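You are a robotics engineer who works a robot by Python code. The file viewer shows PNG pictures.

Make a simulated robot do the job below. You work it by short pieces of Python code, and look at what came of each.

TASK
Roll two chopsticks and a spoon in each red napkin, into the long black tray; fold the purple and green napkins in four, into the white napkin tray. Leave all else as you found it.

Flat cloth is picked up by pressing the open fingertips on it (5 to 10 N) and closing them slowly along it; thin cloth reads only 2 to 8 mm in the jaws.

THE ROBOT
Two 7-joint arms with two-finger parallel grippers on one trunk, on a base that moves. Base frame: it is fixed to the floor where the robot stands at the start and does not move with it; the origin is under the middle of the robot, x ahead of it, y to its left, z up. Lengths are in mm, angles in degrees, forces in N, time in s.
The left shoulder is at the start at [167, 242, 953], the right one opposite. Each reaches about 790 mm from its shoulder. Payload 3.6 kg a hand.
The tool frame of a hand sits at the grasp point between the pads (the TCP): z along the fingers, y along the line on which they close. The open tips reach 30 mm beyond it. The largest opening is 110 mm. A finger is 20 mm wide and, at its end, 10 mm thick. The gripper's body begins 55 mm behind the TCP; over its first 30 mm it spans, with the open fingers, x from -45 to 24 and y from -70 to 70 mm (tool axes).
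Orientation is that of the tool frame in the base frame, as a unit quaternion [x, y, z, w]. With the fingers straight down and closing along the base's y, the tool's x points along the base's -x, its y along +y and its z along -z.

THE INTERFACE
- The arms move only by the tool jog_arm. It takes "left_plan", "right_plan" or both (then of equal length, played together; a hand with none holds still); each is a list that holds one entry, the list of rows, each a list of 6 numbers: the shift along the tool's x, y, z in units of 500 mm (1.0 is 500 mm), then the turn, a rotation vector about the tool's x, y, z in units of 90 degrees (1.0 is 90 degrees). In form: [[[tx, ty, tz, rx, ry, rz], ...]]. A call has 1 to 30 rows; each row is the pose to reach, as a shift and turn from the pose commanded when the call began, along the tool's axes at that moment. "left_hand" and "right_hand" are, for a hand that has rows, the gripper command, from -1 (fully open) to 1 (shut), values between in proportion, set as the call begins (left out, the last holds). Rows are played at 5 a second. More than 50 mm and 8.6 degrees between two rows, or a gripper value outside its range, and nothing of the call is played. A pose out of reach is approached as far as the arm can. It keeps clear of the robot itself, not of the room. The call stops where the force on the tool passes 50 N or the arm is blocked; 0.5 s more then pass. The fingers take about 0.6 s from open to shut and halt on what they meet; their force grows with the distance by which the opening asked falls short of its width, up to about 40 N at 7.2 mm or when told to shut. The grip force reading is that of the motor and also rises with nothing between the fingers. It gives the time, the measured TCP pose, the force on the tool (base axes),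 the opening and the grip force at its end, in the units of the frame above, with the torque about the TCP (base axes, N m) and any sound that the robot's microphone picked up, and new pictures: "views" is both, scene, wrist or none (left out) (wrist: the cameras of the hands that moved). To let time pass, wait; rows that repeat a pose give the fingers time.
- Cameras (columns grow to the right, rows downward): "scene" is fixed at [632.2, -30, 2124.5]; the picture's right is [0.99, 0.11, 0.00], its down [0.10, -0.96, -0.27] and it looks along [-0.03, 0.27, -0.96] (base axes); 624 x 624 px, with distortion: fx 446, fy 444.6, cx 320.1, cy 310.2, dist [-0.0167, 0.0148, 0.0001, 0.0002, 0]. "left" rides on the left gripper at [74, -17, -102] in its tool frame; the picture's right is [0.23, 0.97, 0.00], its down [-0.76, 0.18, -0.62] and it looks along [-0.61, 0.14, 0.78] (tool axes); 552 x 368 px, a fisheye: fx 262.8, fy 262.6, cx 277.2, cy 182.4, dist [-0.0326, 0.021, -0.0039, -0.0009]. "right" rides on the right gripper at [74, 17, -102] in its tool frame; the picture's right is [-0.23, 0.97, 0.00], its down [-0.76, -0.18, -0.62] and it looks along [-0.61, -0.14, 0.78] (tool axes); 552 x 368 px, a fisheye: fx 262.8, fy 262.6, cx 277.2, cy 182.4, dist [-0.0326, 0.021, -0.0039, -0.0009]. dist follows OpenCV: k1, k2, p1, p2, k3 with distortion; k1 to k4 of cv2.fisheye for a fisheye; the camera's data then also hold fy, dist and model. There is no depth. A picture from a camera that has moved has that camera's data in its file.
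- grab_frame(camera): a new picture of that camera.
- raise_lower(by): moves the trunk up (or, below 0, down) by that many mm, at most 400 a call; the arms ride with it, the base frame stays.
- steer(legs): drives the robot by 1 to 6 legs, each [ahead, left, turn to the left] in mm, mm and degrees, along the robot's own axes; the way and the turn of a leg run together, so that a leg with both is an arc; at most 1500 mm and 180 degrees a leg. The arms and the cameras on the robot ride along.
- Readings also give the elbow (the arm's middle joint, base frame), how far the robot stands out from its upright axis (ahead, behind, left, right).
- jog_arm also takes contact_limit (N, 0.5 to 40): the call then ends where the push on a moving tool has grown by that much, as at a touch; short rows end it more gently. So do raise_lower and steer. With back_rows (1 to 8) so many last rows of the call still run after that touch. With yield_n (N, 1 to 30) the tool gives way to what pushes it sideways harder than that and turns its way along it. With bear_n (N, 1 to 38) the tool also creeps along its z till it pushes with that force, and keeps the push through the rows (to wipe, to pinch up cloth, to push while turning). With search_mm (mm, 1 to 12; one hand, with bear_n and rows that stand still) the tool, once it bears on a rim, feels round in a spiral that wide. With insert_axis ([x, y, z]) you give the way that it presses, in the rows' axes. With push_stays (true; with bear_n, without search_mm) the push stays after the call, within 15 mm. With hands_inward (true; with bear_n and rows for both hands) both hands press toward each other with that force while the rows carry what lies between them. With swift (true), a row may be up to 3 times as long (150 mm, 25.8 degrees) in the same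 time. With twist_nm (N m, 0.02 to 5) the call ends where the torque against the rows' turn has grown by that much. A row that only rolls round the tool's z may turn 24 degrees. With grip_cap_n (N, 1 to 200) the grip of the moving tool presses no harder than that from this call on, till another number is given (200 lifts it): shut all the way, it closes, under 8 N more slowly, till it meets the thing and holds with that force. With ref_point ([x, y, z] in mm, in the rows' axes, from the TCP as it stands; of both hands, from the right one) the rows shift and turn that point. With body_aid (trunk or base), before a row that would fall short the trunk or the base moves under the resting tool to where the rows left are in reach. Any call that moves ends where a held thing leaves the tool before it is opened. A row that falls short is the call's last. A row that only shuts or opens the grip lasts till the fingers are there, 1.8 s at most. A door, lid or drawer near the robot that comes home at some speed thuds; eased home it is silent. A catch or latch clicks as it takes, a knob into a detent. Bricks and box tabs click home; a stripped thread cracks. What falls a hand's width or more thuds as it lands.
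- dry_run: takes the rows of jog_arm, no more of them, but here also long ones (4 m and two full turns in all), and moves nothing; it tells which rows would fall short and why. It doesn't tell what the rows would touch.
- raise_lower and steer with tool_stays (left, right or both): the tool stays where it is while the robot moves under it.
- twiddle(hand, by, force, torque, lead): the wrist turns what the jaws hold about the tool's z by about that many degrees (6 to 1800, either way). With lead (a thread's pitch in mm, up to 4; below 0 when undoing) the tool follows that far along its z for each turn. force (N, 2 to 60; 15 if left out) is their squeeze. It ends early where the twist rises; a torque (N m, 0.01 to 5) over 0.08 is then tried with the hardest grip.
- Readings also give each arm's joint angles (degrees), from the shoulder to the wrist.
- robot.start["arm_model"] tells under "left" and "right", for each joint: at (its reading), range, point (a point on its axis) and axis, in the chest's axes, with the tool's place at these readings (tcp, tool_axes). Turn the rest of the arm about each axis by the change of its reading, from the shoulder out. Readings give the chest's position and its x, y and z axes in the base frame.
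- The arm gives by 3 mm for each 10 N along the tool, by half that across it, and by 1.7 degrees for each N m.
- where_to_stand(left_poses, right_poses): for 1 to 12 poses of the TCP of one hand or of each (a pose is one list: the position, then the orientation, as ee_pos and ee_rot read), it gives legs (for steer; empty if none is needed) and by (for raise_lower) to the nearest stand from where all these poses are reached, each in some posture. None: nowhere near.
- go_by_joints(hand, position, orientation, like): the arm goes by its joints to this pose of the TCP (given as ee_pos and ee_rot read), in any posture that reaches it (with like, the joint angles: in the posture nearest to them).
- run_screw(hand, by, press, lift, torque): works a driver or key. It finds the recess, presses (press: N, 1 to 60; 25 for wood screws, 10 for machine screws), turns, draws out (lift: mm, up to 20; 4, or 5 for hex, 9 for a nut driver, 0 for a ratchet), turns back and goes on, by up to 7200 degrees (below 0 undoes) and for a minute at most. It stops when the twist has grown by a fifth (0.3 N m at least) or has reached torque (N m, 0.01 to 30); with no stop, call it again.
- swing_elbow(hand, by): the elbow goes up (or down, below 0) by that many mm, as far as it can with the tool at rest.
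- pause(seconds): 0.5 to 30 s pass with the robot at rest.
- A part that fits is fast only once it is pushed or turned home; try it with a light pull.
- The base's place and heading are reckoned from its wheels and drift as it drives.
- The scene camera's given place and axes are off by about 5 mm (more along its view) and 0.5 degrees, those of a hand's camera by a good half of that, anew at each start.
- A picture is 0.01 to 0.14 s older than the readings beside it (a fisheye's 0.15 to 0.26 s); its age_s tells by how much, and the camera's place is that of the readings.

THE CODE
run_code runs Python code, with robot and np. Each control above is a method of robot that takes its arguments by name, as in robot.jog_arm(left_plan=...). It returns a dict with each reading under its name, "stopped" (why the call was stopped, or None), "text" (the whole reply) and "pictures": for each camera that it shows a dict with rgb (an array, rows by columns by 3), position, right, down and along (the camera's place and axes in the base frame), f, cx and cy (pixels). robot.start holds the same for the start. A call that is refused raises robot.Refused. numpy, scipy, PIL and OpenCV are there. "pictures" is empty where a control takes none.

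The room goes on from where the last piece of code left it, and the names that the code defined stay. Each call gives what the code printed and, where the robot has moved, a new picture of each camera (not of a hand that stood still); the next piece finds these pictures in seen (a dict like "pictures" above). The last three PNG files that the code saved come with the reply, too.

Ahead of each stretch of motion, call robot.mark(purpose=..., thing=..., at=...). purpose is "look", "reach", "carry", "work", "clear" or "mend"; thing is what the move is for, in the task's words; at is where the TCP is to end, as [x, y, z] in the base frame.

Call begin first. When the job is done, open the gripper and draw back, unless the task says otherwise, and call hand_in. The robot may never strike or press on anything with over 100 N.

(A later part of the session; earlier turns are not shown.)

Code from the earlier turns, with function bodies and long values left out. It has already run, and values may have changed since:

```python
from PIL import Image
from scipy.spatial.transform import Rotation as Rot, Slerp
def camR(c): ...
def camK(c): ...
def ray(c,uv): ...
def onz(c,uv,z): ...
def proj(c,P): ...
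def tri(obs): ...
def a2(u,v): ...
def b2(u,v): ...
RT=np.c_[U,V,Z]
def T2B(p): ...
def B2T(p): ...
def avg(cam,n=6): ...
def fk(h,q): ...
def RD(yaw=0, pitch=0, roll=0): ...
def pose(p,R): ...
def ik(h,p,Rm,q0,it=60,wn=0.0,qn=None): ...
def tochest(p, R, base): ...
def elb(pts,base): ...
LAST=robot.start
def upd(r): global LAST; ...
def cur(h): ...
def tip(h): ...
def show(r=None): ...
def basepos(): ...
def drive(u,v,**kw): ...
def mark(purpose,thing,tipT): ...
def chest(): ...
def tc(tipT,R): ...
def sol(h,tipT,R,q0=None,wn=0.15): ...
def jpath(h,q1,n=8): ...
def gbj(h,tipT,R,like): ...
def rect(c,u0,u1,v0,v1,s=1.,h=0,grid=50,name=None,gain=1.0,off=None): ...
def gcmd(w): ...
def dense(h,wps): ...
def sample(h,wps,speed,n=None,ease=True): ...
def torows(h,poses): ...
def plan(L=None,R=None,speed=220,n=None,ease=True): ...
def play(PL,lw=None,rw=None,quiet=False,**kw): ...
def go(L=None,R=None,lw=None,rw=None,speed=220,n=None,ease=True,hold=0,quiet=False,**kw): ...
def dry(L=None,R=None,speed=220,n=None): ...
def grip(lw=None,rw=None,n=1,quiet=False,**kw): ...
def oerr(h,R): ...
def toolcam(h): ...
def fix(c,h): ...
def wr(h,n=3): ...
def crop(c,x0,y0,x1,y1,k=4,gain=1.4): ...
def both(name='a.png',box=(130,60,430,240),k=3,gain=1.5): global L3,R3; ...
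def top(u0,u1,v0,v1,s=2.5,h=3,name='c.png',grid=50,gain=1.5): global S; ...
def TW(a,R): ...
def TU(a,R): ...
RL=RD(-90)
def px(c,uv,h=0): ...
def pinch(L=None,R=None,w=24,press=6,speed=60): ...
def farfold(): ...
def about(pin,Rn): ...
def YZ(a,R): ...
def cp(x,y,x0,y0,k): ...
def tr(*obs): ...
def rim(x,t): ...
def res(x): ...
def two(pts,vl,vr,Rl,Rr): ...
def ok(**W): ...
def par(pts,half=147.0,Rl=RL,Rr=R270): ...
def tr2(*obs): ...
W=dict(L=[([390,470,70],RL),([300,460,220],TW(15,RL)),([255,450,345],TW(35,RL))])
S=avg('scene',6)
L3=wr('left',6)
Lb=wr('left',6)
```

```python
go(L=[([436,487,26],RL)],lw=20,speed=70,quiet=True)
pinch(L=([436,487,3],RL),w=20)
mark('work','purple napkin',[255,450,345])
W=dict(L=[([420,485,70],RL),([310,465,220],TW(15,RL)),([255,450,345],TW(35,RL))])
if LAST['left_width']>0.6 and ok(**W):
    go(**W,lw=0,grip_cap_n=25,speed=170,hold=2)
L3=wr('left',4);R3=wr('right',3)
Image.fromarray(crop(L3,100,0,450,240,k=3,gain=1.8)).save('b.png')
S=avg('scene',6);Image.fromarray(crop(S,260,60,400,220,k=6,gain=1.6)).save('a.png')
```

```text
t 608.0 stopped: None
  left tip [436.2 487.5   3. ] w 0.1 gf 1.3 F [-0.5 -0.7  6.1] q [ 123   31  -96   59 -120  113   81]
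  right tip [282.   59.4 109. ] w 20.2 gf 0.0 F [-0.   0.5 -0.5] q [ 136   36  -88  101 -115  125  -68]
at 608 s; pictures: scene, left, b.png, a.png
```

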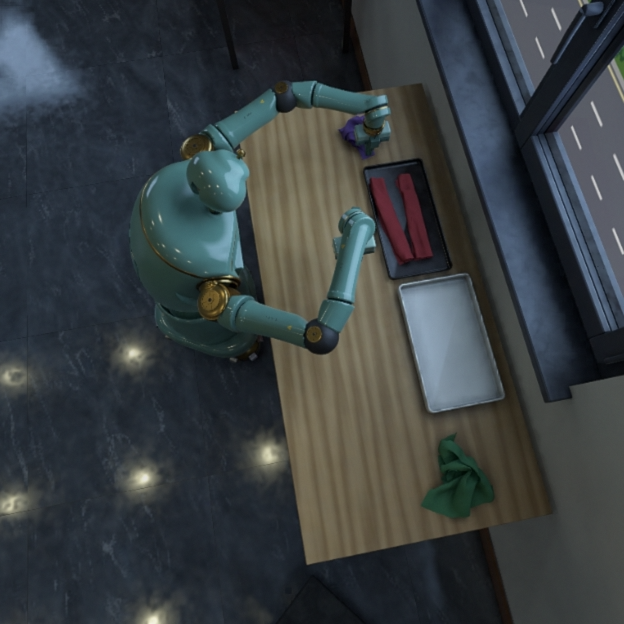

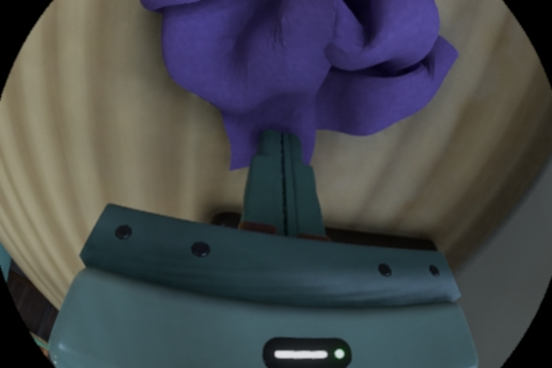

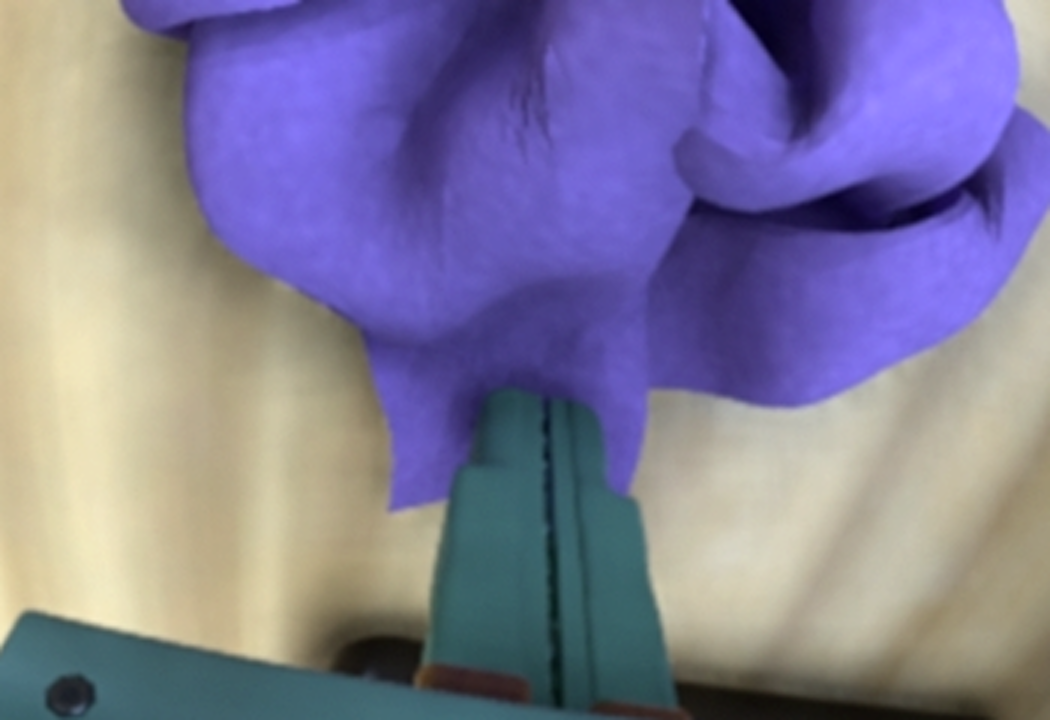

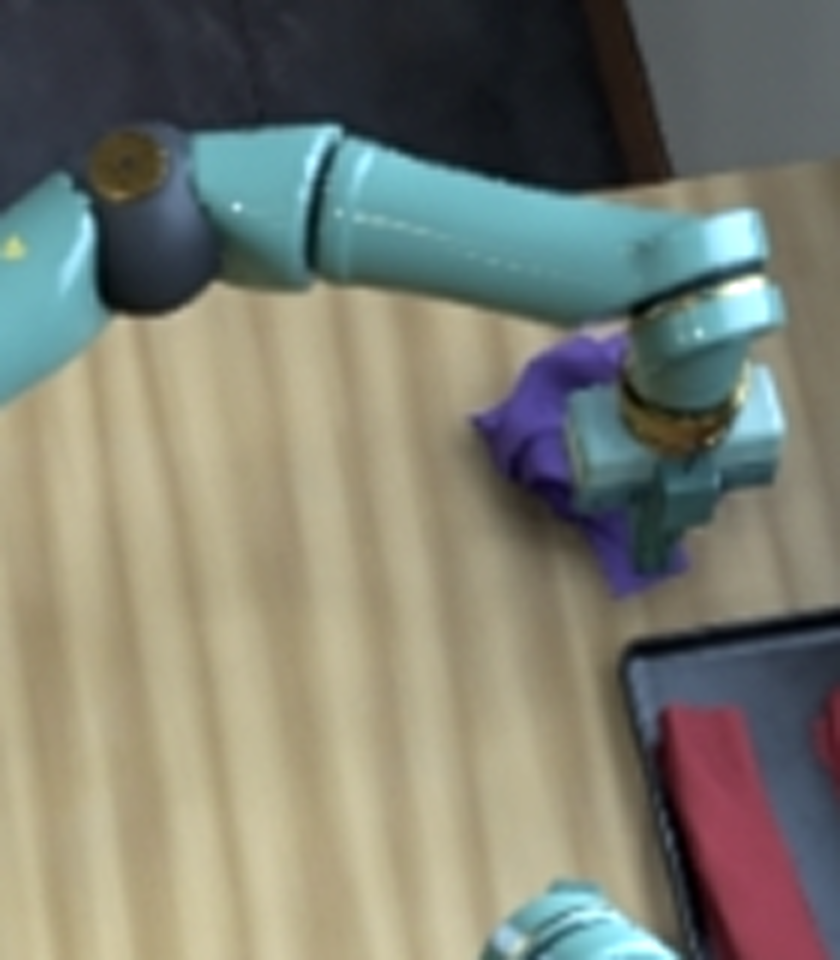

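```python
rect(L3,370,480,440,550,8,h=2,grid=10,gain=1.9,name='a.png')
p,R=cur('left');print((R*RL.inv()).as_rotvec(degrees=True)@RT, LAST['left_ft_torque'])
```

```text
[0.1 0.2 0.1] [0.0, 0.04, 0.03]
at 608 s; pictures: a.png
```

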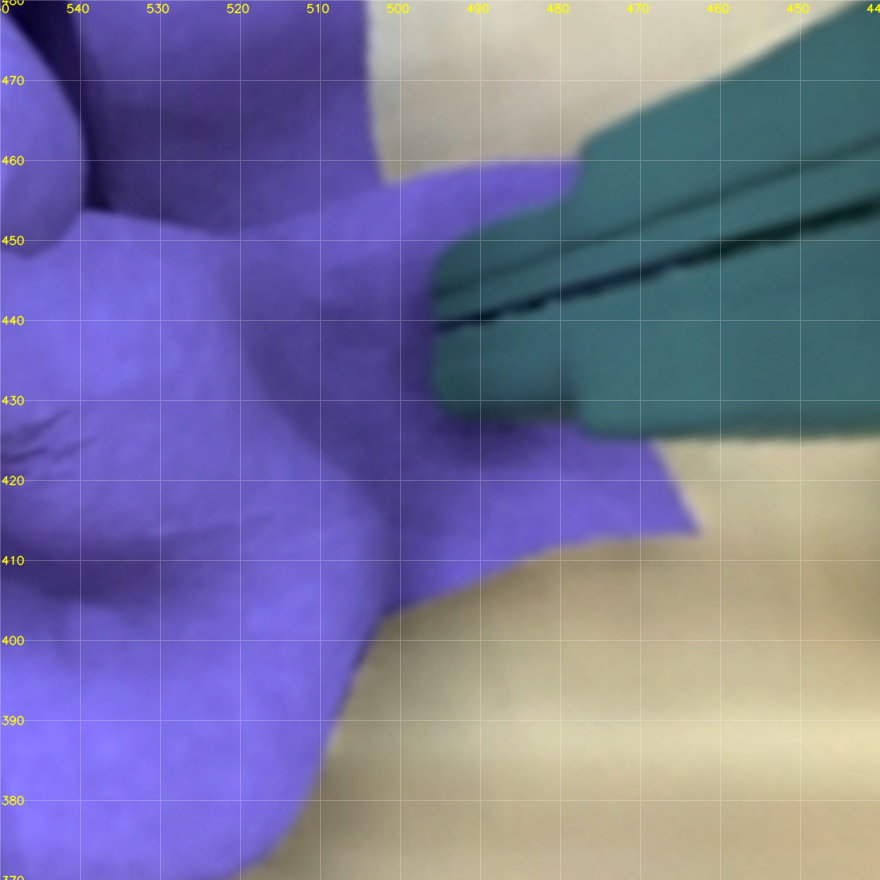

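```python
def lever(h,r=None):
    # where the push acts along the closing line (mm from the middle, tool y), and the push
    r=r or LAST
    R=Rot.from_quat(r[h+'_ee_rot']);F=R.inv().apply(r[h+'_ft_force']);T=R.inv().apply(r[h+'_ft_torque'])*1000
    y=(T[0]+30*F[1])/F[2] if abs(F[2])>1.5 else np.nan
    return round(float(y),1),round(float(-F[2]),1)
Rt=TW(-3,RL)
go(L=[([438,487,9],RL)],speed=40,quiet=True)
go(L=[([441,486,8],Rt)],lw=26,speed=40,n=3,quiet=True)
go(L=[([441,486,3.5],Rt)],speed=40,quiet=True)
r=grip(lw=26,n=5,bear_n=7)
print(lever('left'),r['left_ft_torque'],[k for k in r if 'mean' in k], 'tool y in table', cur('left')[1].apply([0,1,0])@RT)
```

```text
t 611.5 stopped: None
  left tip [441.  486.5   2.9] w 26.0 gf 0.0 F [ 1.4 -0.6  7.7] q [ 123   27  -98   52 -119  116   75]
  right tip [282.2  59.3 108.7] w 20.2 gf 0.1 F [ 0.4  0.2 -0.9] q [ 136   36  -88  101 -115  125  -68]
(-12.0, 7.8) [0.04, 0.08, 0.0] ['left_mean force', 'right_mean force'] tool y in table [ 1.   0.  -0.1]
at 612 s; pictures: scene, left
```

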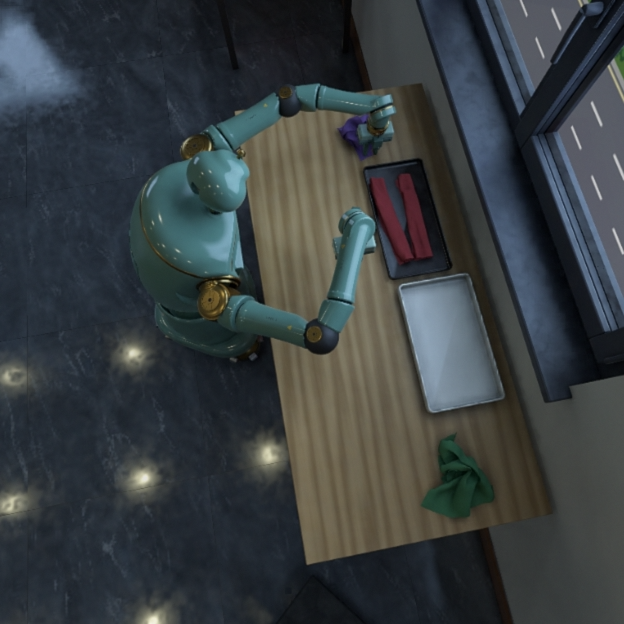

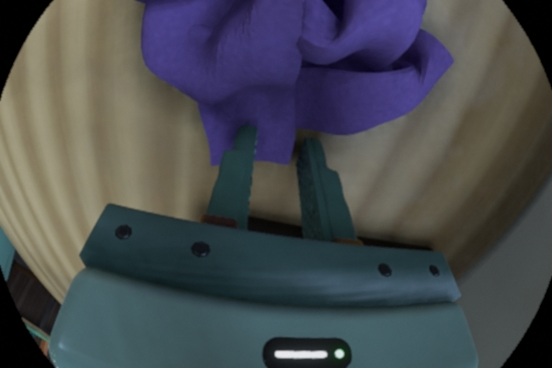

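```python
L3=wr('left',6)
rect(L3,370,480,440,550,8,h=2,grid=10,gain=1.9,name='a.png')
Image.fromarray(crop(L3,190,70,360,200,k=6,gain=2.0)).save('b.png')
print(LAST['left_mean force'])
```

```text
[0.59, 0.32, 5.23]
at 612 s; pictures: a.png, b.png
```

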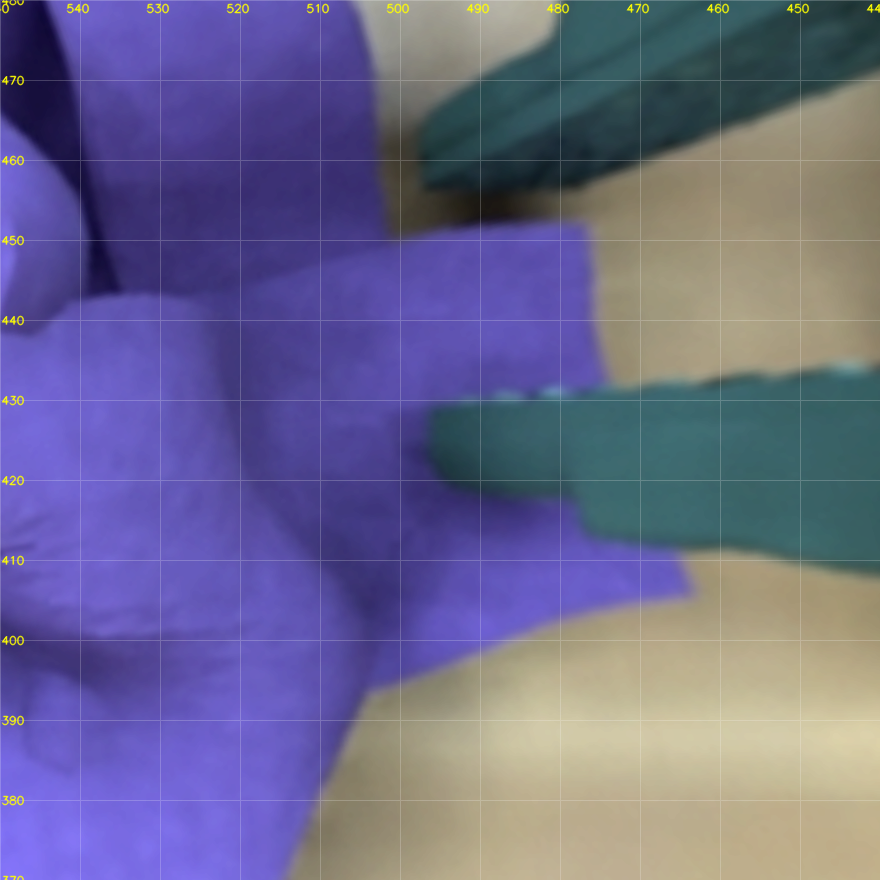

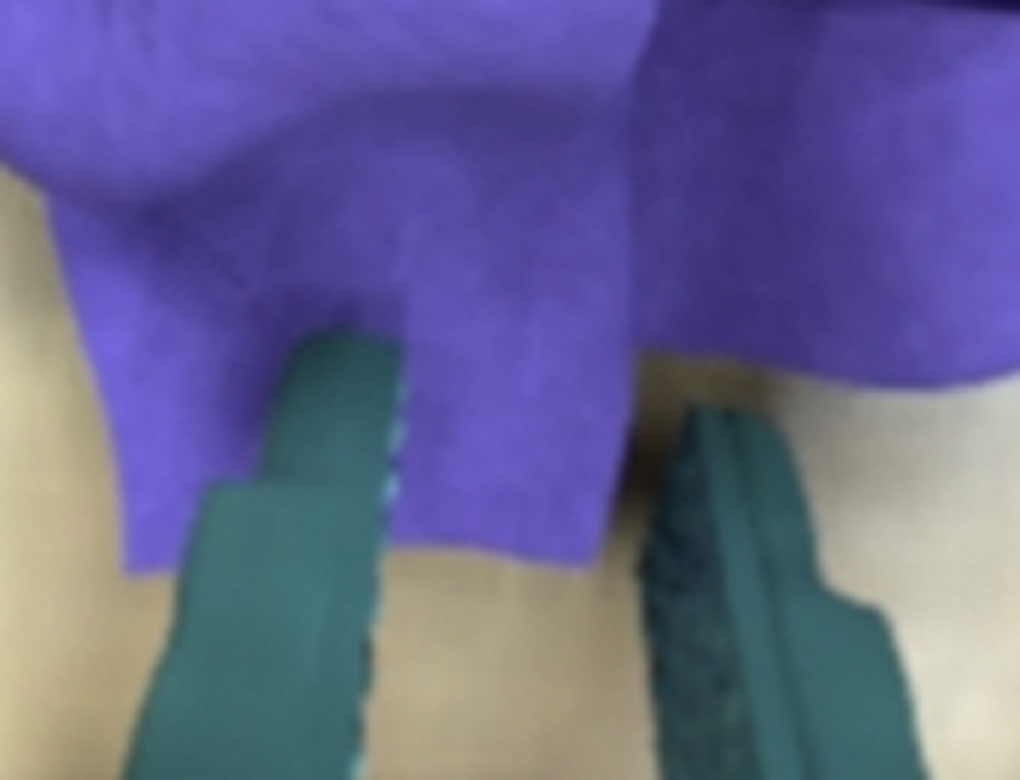

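```python
show()
top(250,720,380,760,2.0,h=5,name='a.png',grid=50,gain=1.3)
both('b.png')
```

```text
t 611.5 stopped: None
  left tip [441.  486.5   2.9] w 26.0 gf 0.0 F [ 1.4 -0.6  7.7] q [ 123   27  -98   52 -119  116   75]
  right tip [282.2  59.3 108.7] w 20.2 gf 0.1 F [ 0.4  0.2 -0.9] q [ 136   36  -88  101 -115  125  -68]
at 612 s; pictures: a.png, b.png
```

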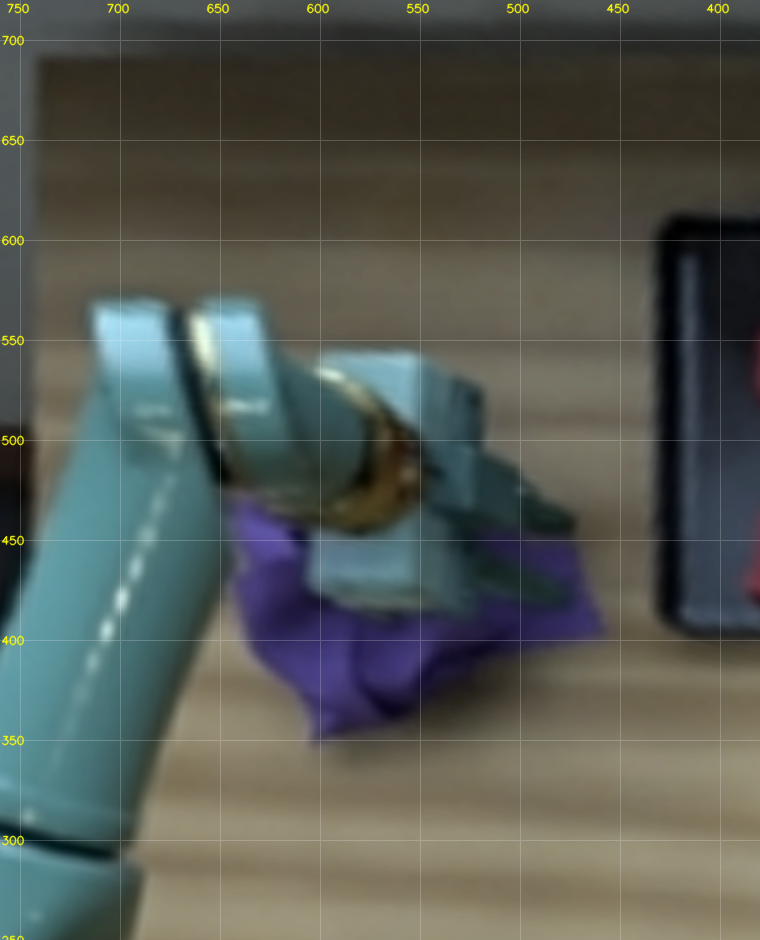

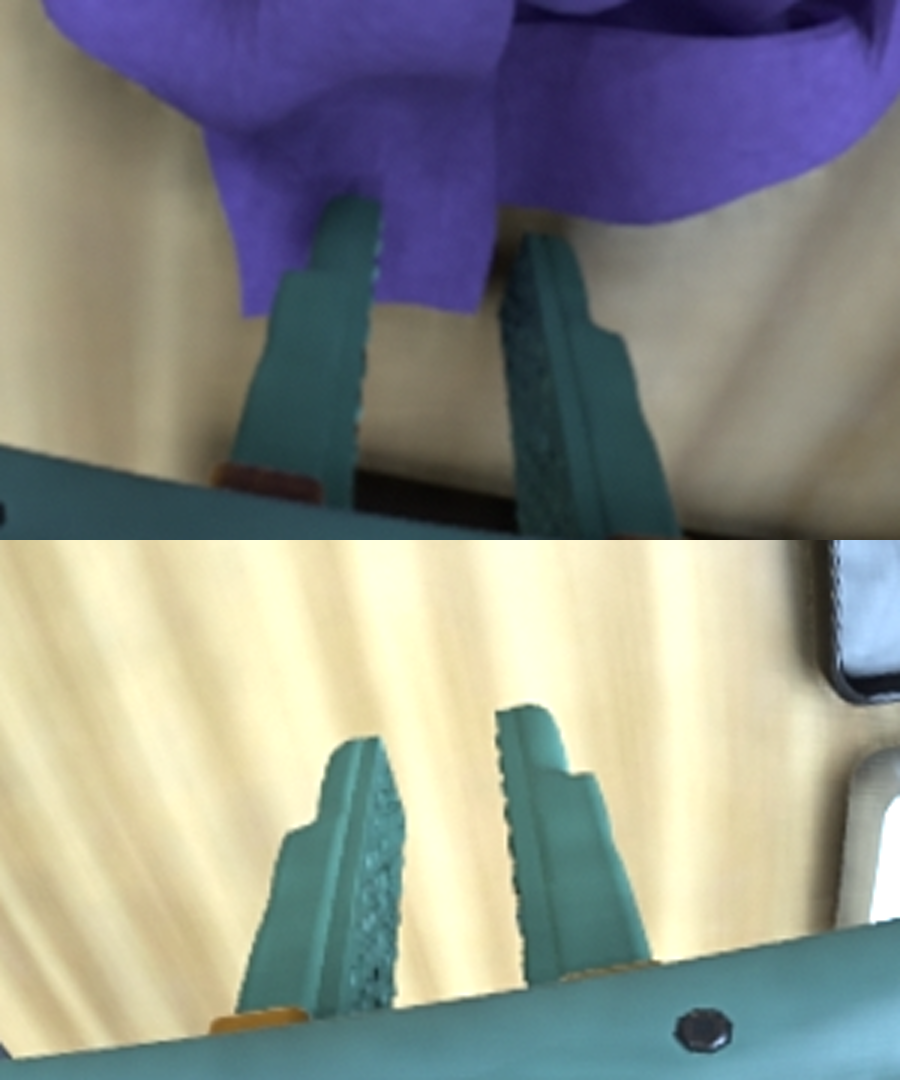

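```python
Image.fromarray(crop(L3,0,0,552,368,k=2,gain=1.5)).save('a.png')
rect(L3,330,540,440,690,3.5,h=4,name='b.png',grid=20,gain=1.6)
top(0,720,-760,760,0.9,h=5,name='c.png',grid=100,gain=1.3)
```

```text
at 612 s; pictures: a.png, b.png, c.png
```

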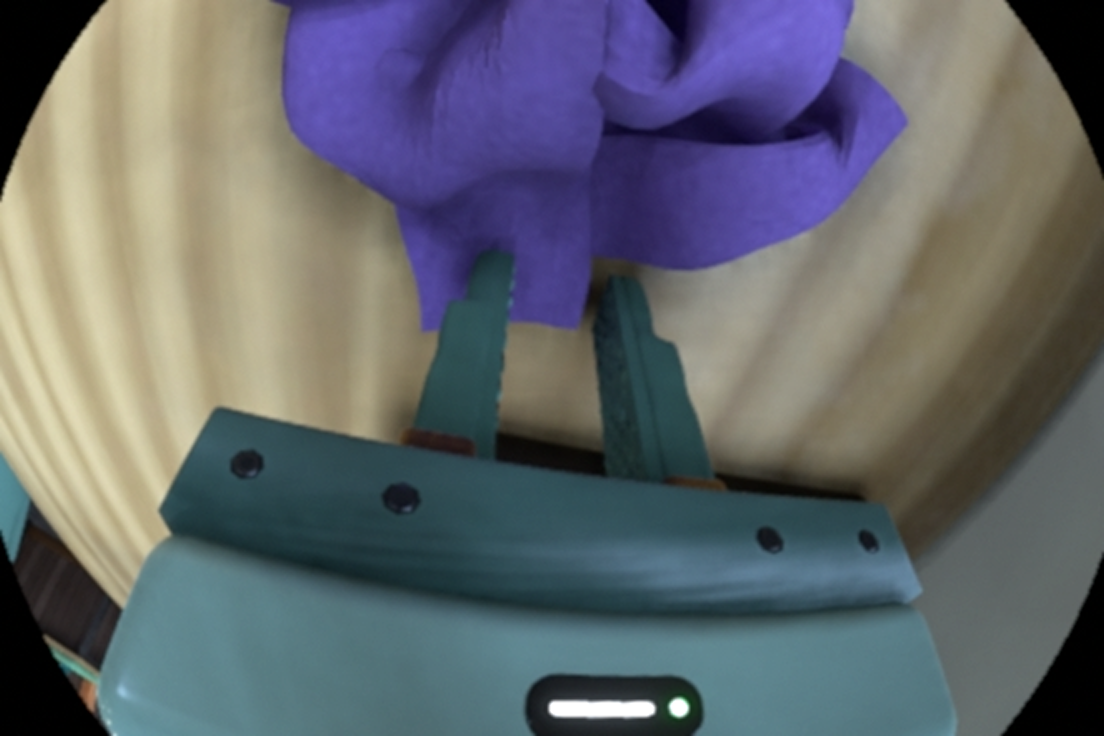

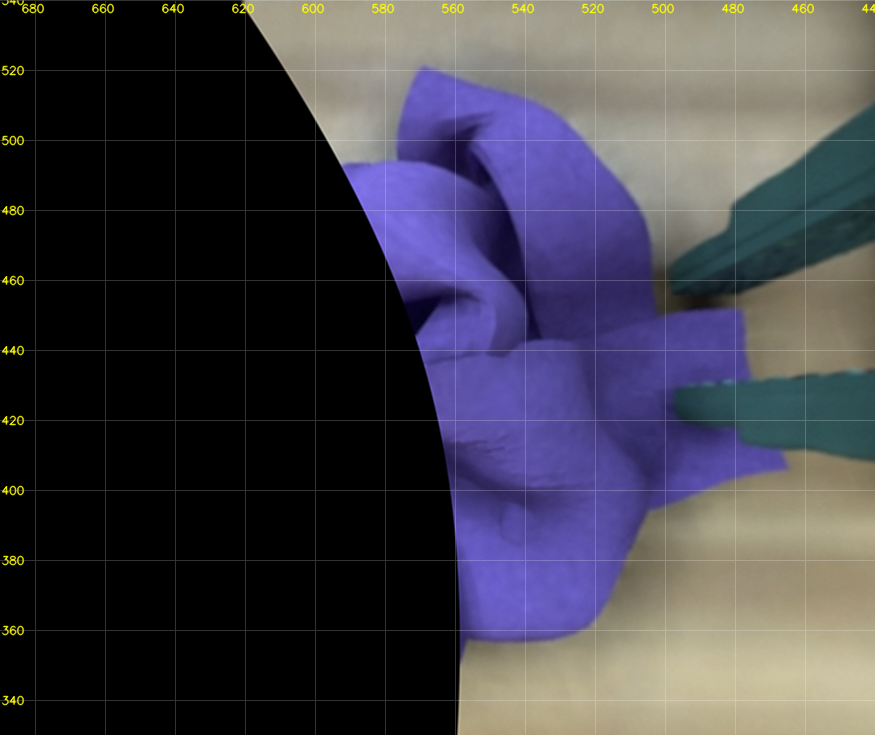

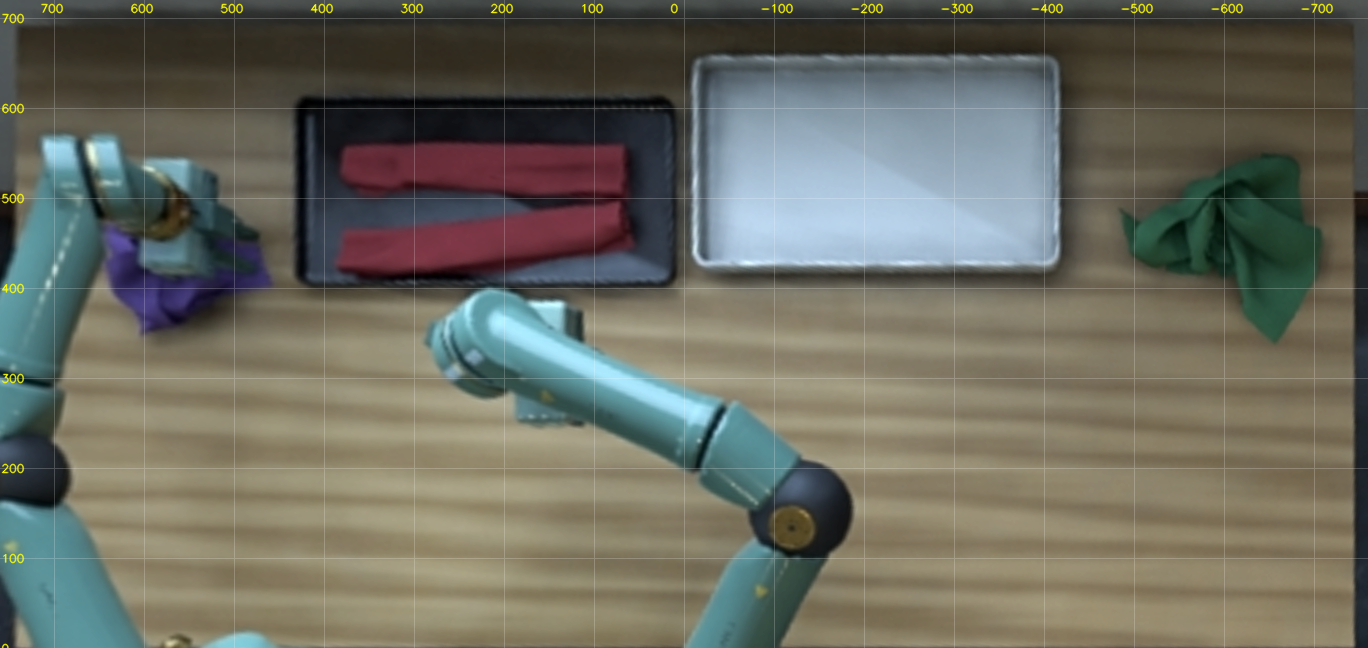

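```python
mark('mend','purple napkin',[426,500,4])
W=dict(L=[([440,487,17],TW(-2,RL)),([427,499,19],TW(-1,RL)),([426,500,6],TW(-1,RL))])
if ok(**W):
    go(**W,speed=70,hold=1,quiet=True)
    grip(lw=24,n=3,bear_n=7)
    print(lever('left'))
    L3=wr('left');Image.fromarray(crop(L3,130,20,430,220,k=3,gain=1.6)).save('a.png')
    rect(L3,370,500,450,560,6,h=4,name='b.png',grid=10,gain=1.6)
```

```text
3 every row is in reach
t 614.4 stopped: None
  left tip [425.4 500.1   3.5] w 24.1 gf 0.7 F [0.7 0.7 5.7] q [ 124   34  -96   62 -120  114   80]
  right tip [281.3  58.9 109.1] w 20.2 gf 0.0 F [-0.3 -0.4 -0.4] q [ 136   36  -88  101 -115  125  -68]
(-23.1, 5.7)
at 614 s; pictures: scene, left, a.png, b.png
```

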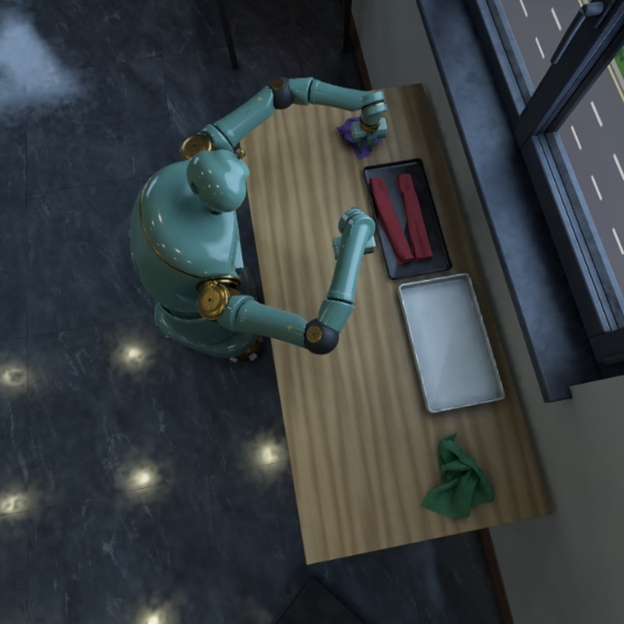

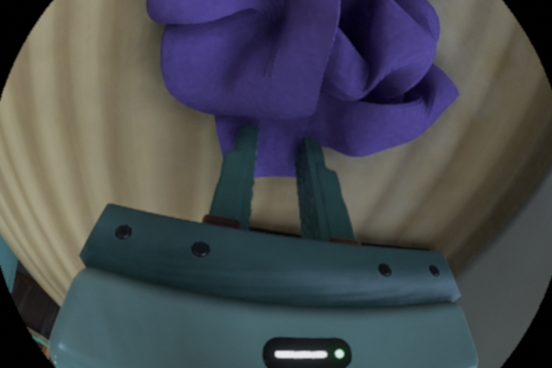

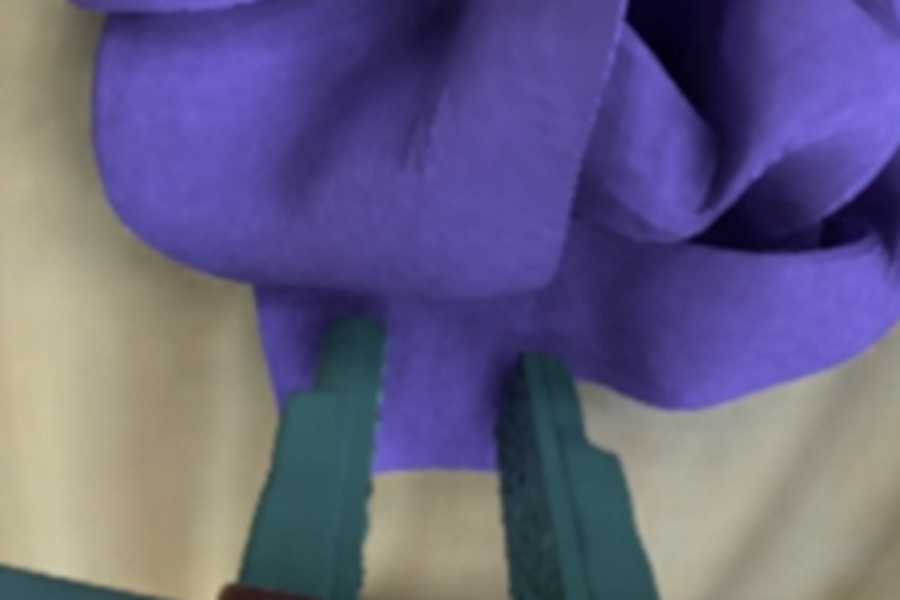

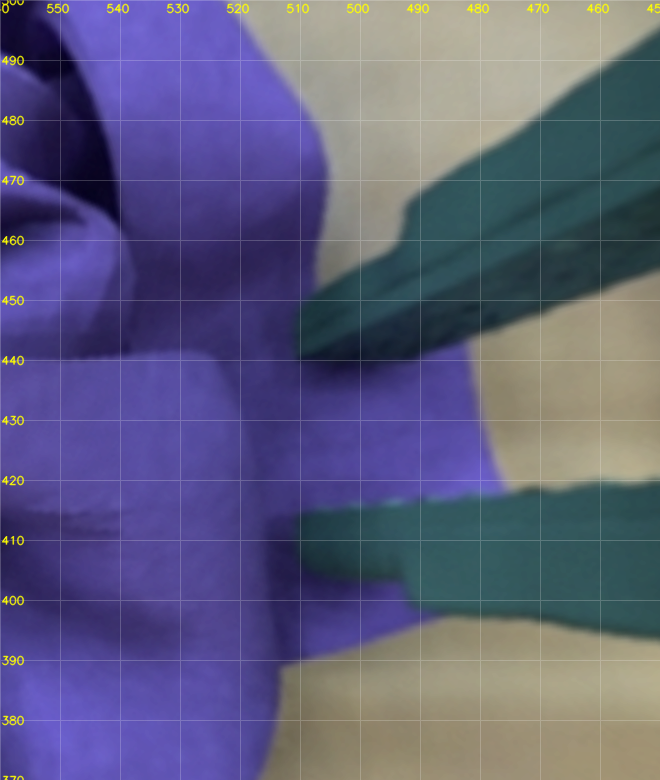

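```python
def lean(h,deg,press=7,w=None):
    # turn about the tool x through the fingertip centre while bearing
    a={h+'_plan':[[[0,0,0,deg/90.,0,0]]*3],'ref_point':[0,0,30],'bear_n':press}
    return upd(robot.jog_arm(**a))
p,R=cur('left'); print(RT.T@R.apply([1,0,0]),RT.T@R.apply([0,1,0]),RT.T@R.apply([0,0,1]))
# a positive turn about x takes +y towards +z (down): the +y finger sinks
lean('left',3.0);show();print(lever('left'))
p,R=cur('left'); print(RT.T@R.apply([0,0,1]))
```

```text
[ 0.  1. -0.] [ 1. -0. -0.] [-0. -0. -1.]
t 615.2 stopped: None
  left tip [427.  498.5   3.4] w 24.1 gf 0.8 F [-0.  -0.5  6.2] q [ 124   32  -98   57 -119  116   76]
  right tip [281.4  59.  109.3] w 20.2 gf 0.1 F [-0.5  0.3 -0.1] q [ 136   36  -88  101 -115  125  -68]
(-11.9, 6.2)
[-0.1 -0.  -1. ]
at 615 s; pictures: scene
```

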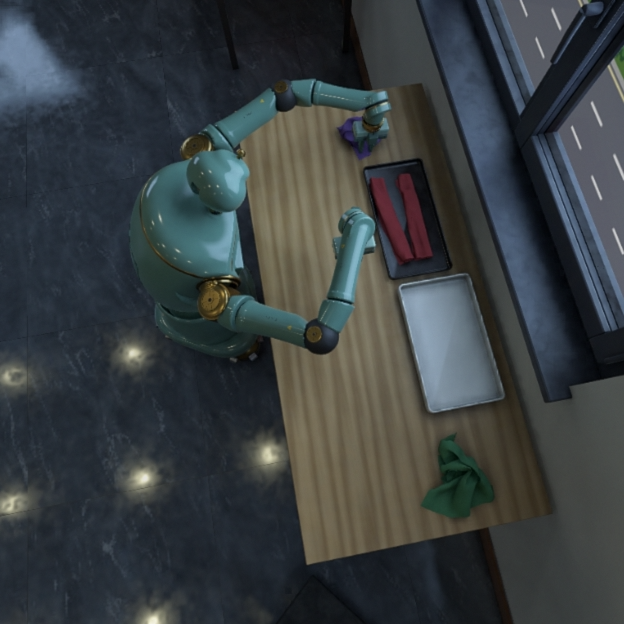

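```python
lean('left',2.5,press=8);show();print(lever('left'))
p,R=cur('left'); print(np.degrees(np.arcsin((RT.T@R.apply([0,0,1]))[0])))
L3=wr('left');Image.fromarray(crop(L3,130,20,430,220,k=3,gain=1.6)).save('a.png')
```

```text
t 616.1 stopped: None
  left tip [427.  499.9   3.4] w 24.0 gf 0.1 F [ 0.2 -0.3  7.2] q [ 124   29 -100   52 -118  119   72]
  right tip [281.1  58.8 109.2] w 20.2 gf 0.1 F [-0.5 -0.8  0.2] q [ 136   36  -88  101 -115  125  -68]
(21.3, 7.2)
-6.147304464395317
at 616 s; pictures: scene, a.png
```

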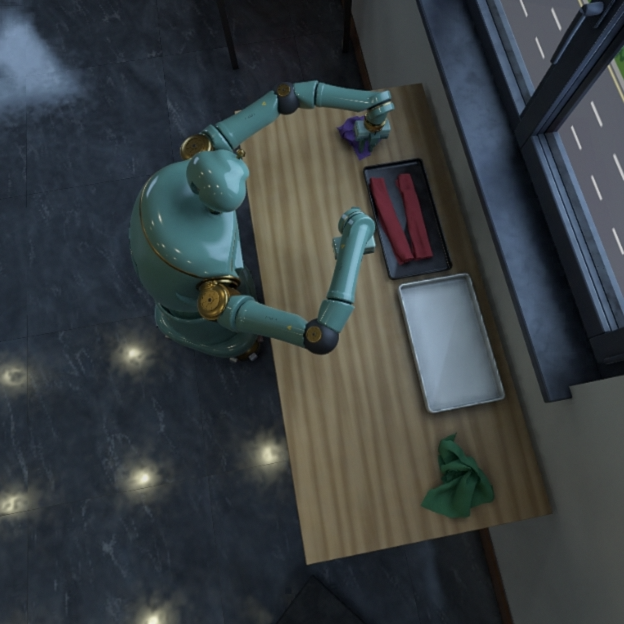

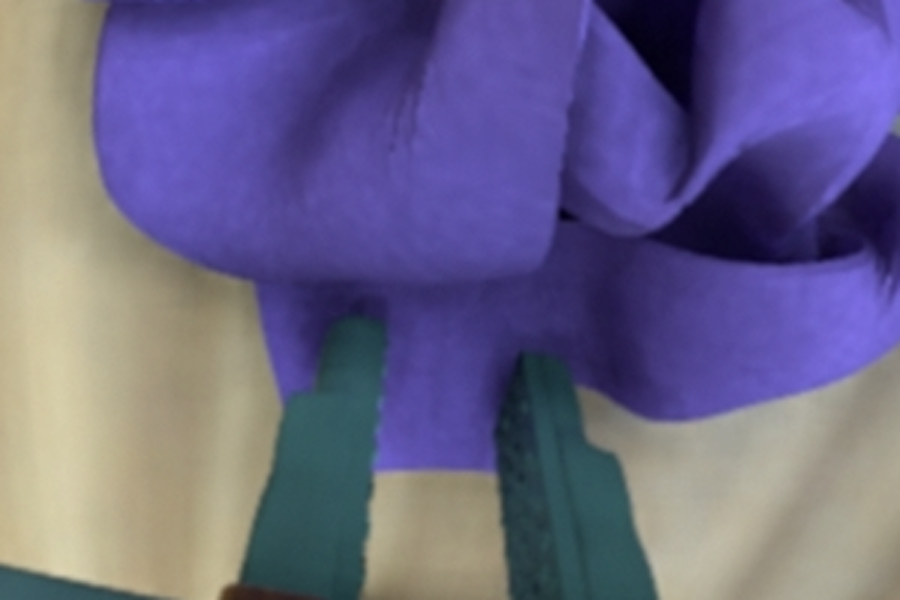

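```python
mark('reach','purple napkin',[427,500,3])
def leanclose(h,deg,w,press=9,n=2,**kw):
    a={h+'_plan':[[[0,0,0,deg/90.,0,0]]*n],'ref_point':[0,0,30],'bear_n':press,h+'_hand':gcmd(w)}
    return upd(robot.jog_arm(**a,**kw))
def tiltu(h): return round(float(np.degrees(np.arcsin((RT.T@cur(h)[1].apply([0,0,1]))[0]))),1)
for d,w in((0.0,18),(1.4,12)):
    leanclose('left',d,w);print(w,LAST['left_width'],tip('left'),tiltu('left'),lever('left'))
L3=wr('left');Image.fromarray(crop(L3,180,60,380,200,k=5,gain=1.6)).save('a.png')
```

```text
18 18.5 [427.6 500.    3.1] -6.1 (16.3, 9.7)
12 11.9 [427.4 499.3   4.3] -7.5 (8.3, 9.0)
at 622 s; pictures: scene, left, a.png
```

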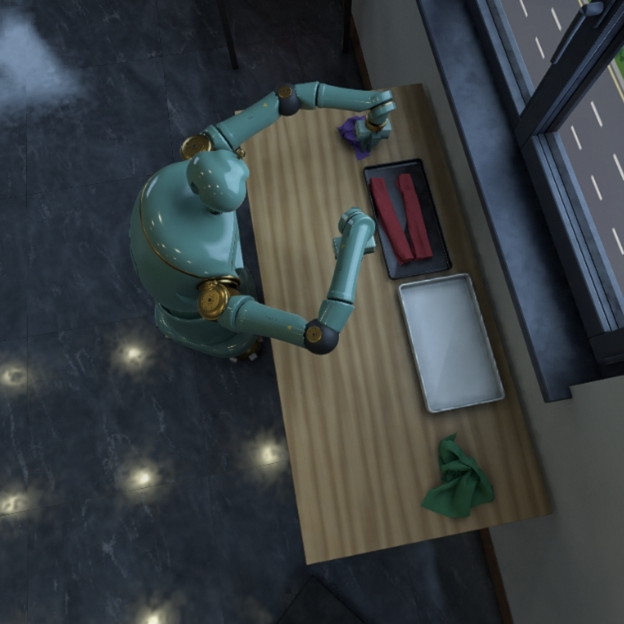

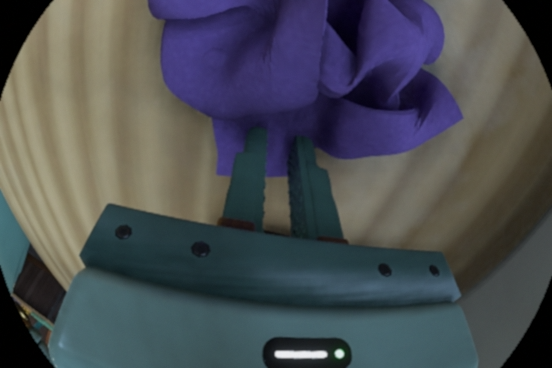

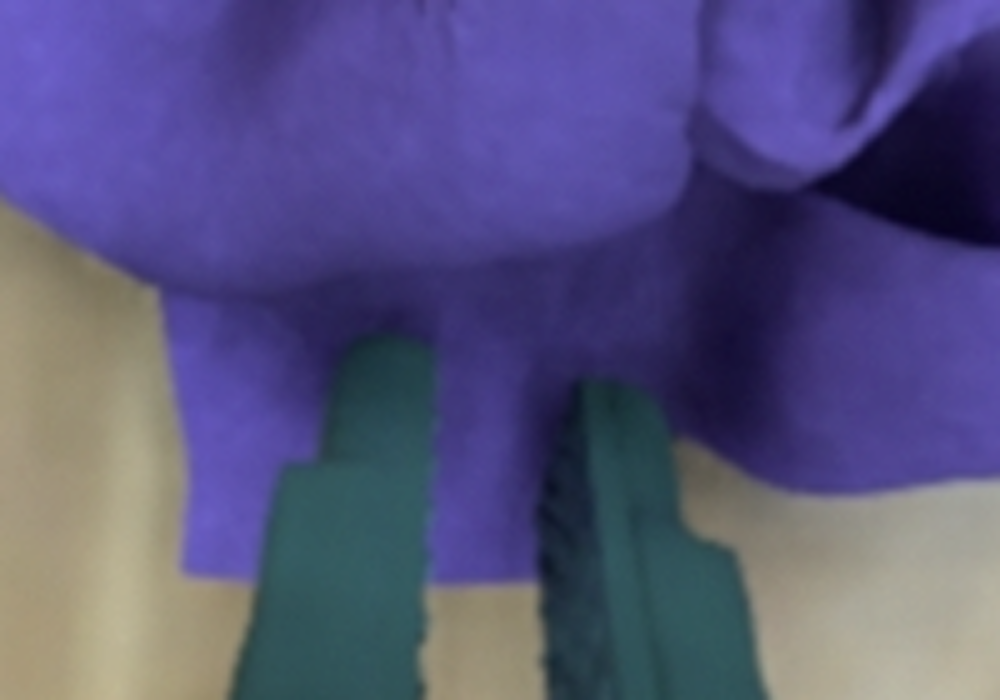

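```python
mark('mend','purple napkin',[422,488,24])
go(L=[([427,499,18],TW(-5,RL))],speed=70,quiet=True)
go(L=[([422,490,26],RL)],lw=66,speed=60,hold=1)
L3=wr('left');Image.fromarray(crop(L3,130,20,430,240,k=3,gain=1.6)).save('a.png')
rect(L3,360,500,440,560,6,h=3,name='b.png',grid=10,gain=1.6)
```

```text
t 624.1 stopped: None
  left tip [421.1 492.3  27. ] w 65.1 gf 0.0 F [-0.4 -0.2 -0.6] q [ 126   34  -97   65 -120  116   81]
  right tip [281.8  59.3 109.1] w 20.2 gf 0.1 F [-0.8  0.4 -0.6] q [ 136   36  -88  101 -115  125  -68]
at 624 s; pictures: scene, left, a.png, b.png
```

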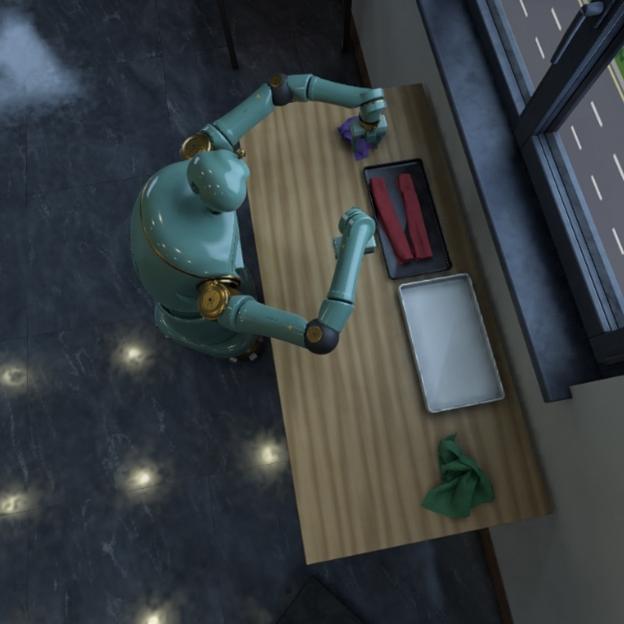

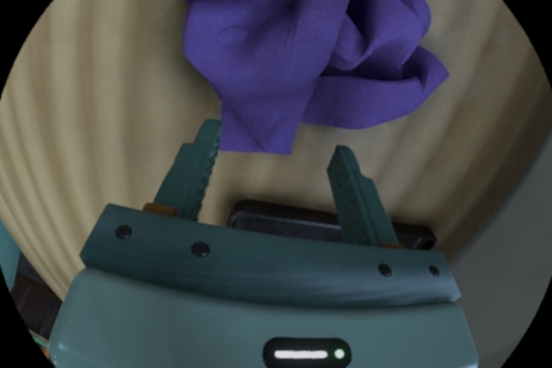

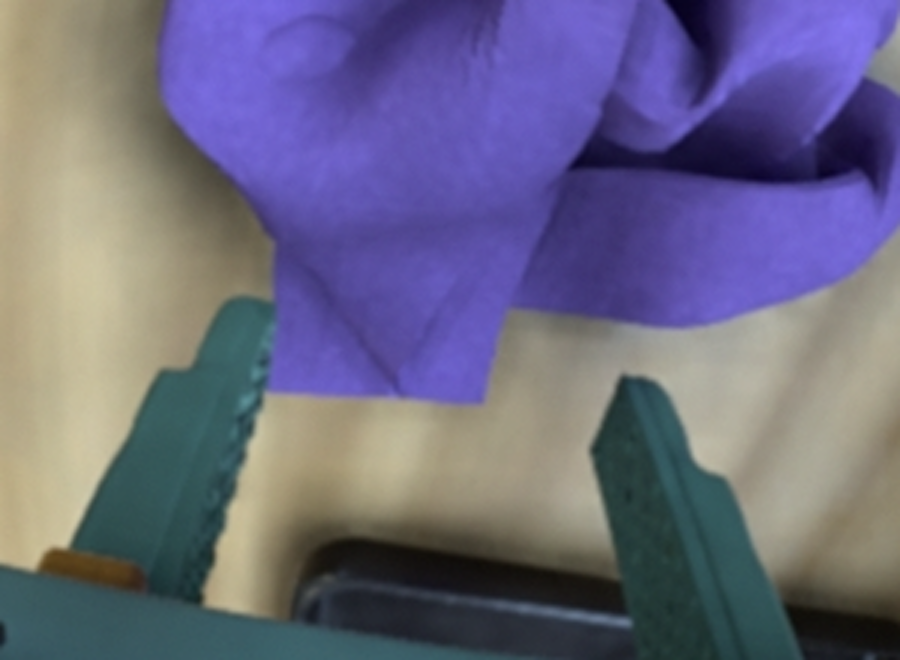

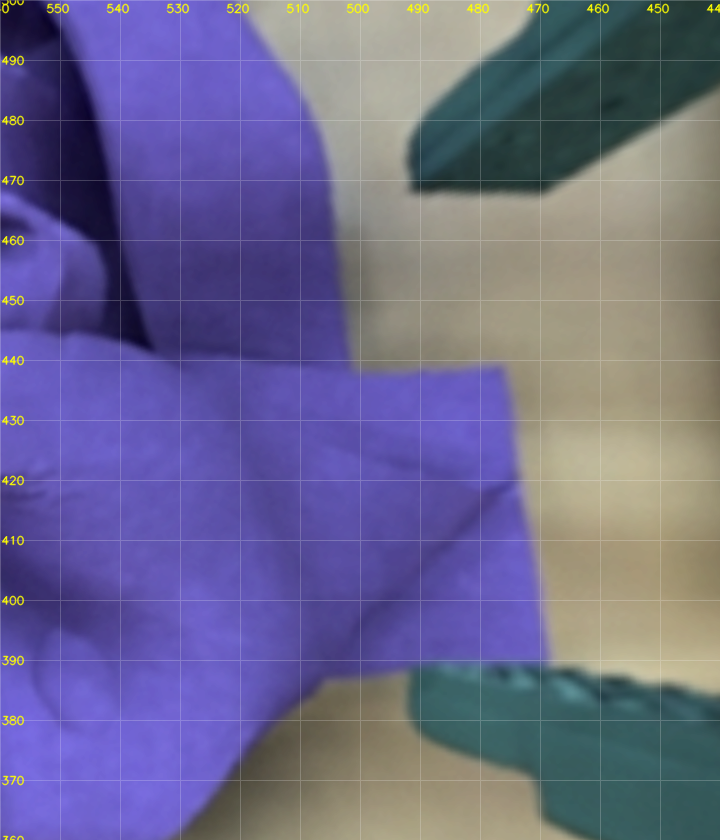

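```python
mark('reach','purple napkin',[413,487,1])
W=dict(L=[([414,488,16],RL),([413,487,2],RL)])
if ok(**W):
    go(**W,speed=60,hold=1,quiet=True)
    grip(lw=66,n=2,bear_n=2.5);print(lever('left'))
    grip(lw=0,n=5,bear_n=2.5,grip_cap_n=7.5)
    L3=wr('left');Image.fromarray(crop(L3,180,40,380,220,k=5,gain=1.6)).save('a.png')
```

```text
2 every row is in reach
t 625.8 stopped: None
  left tip [414.  487.3   0.5] w 65.0 gf 0.1 F [1.1 0.7 3. ] q [ 123   36  -95   69 -120  112   86]
  right tip [281.7  59.1 109.1] w 20.2 gf 0.1 F [-0.1 -0.2  0.4] q [ 136   36  -88  101 -115  125  -68]
(-39.2, 3.0)
t 630.2 stopped: None
  left tip [414.2 487.2   0.5] w 16.3 gf 8.6 F [ 2.8 -1.   1.2] q [ 123   36  -95   69 -120  112   86]
  right tip [281.8  59.  108.9] w 20.2 gf 0.0 F [ 0.8 -0.4  0.1] q [ 136   36  -88  101 -115  125  -68]
at 630 s; pictures: scene, left, a.png
```

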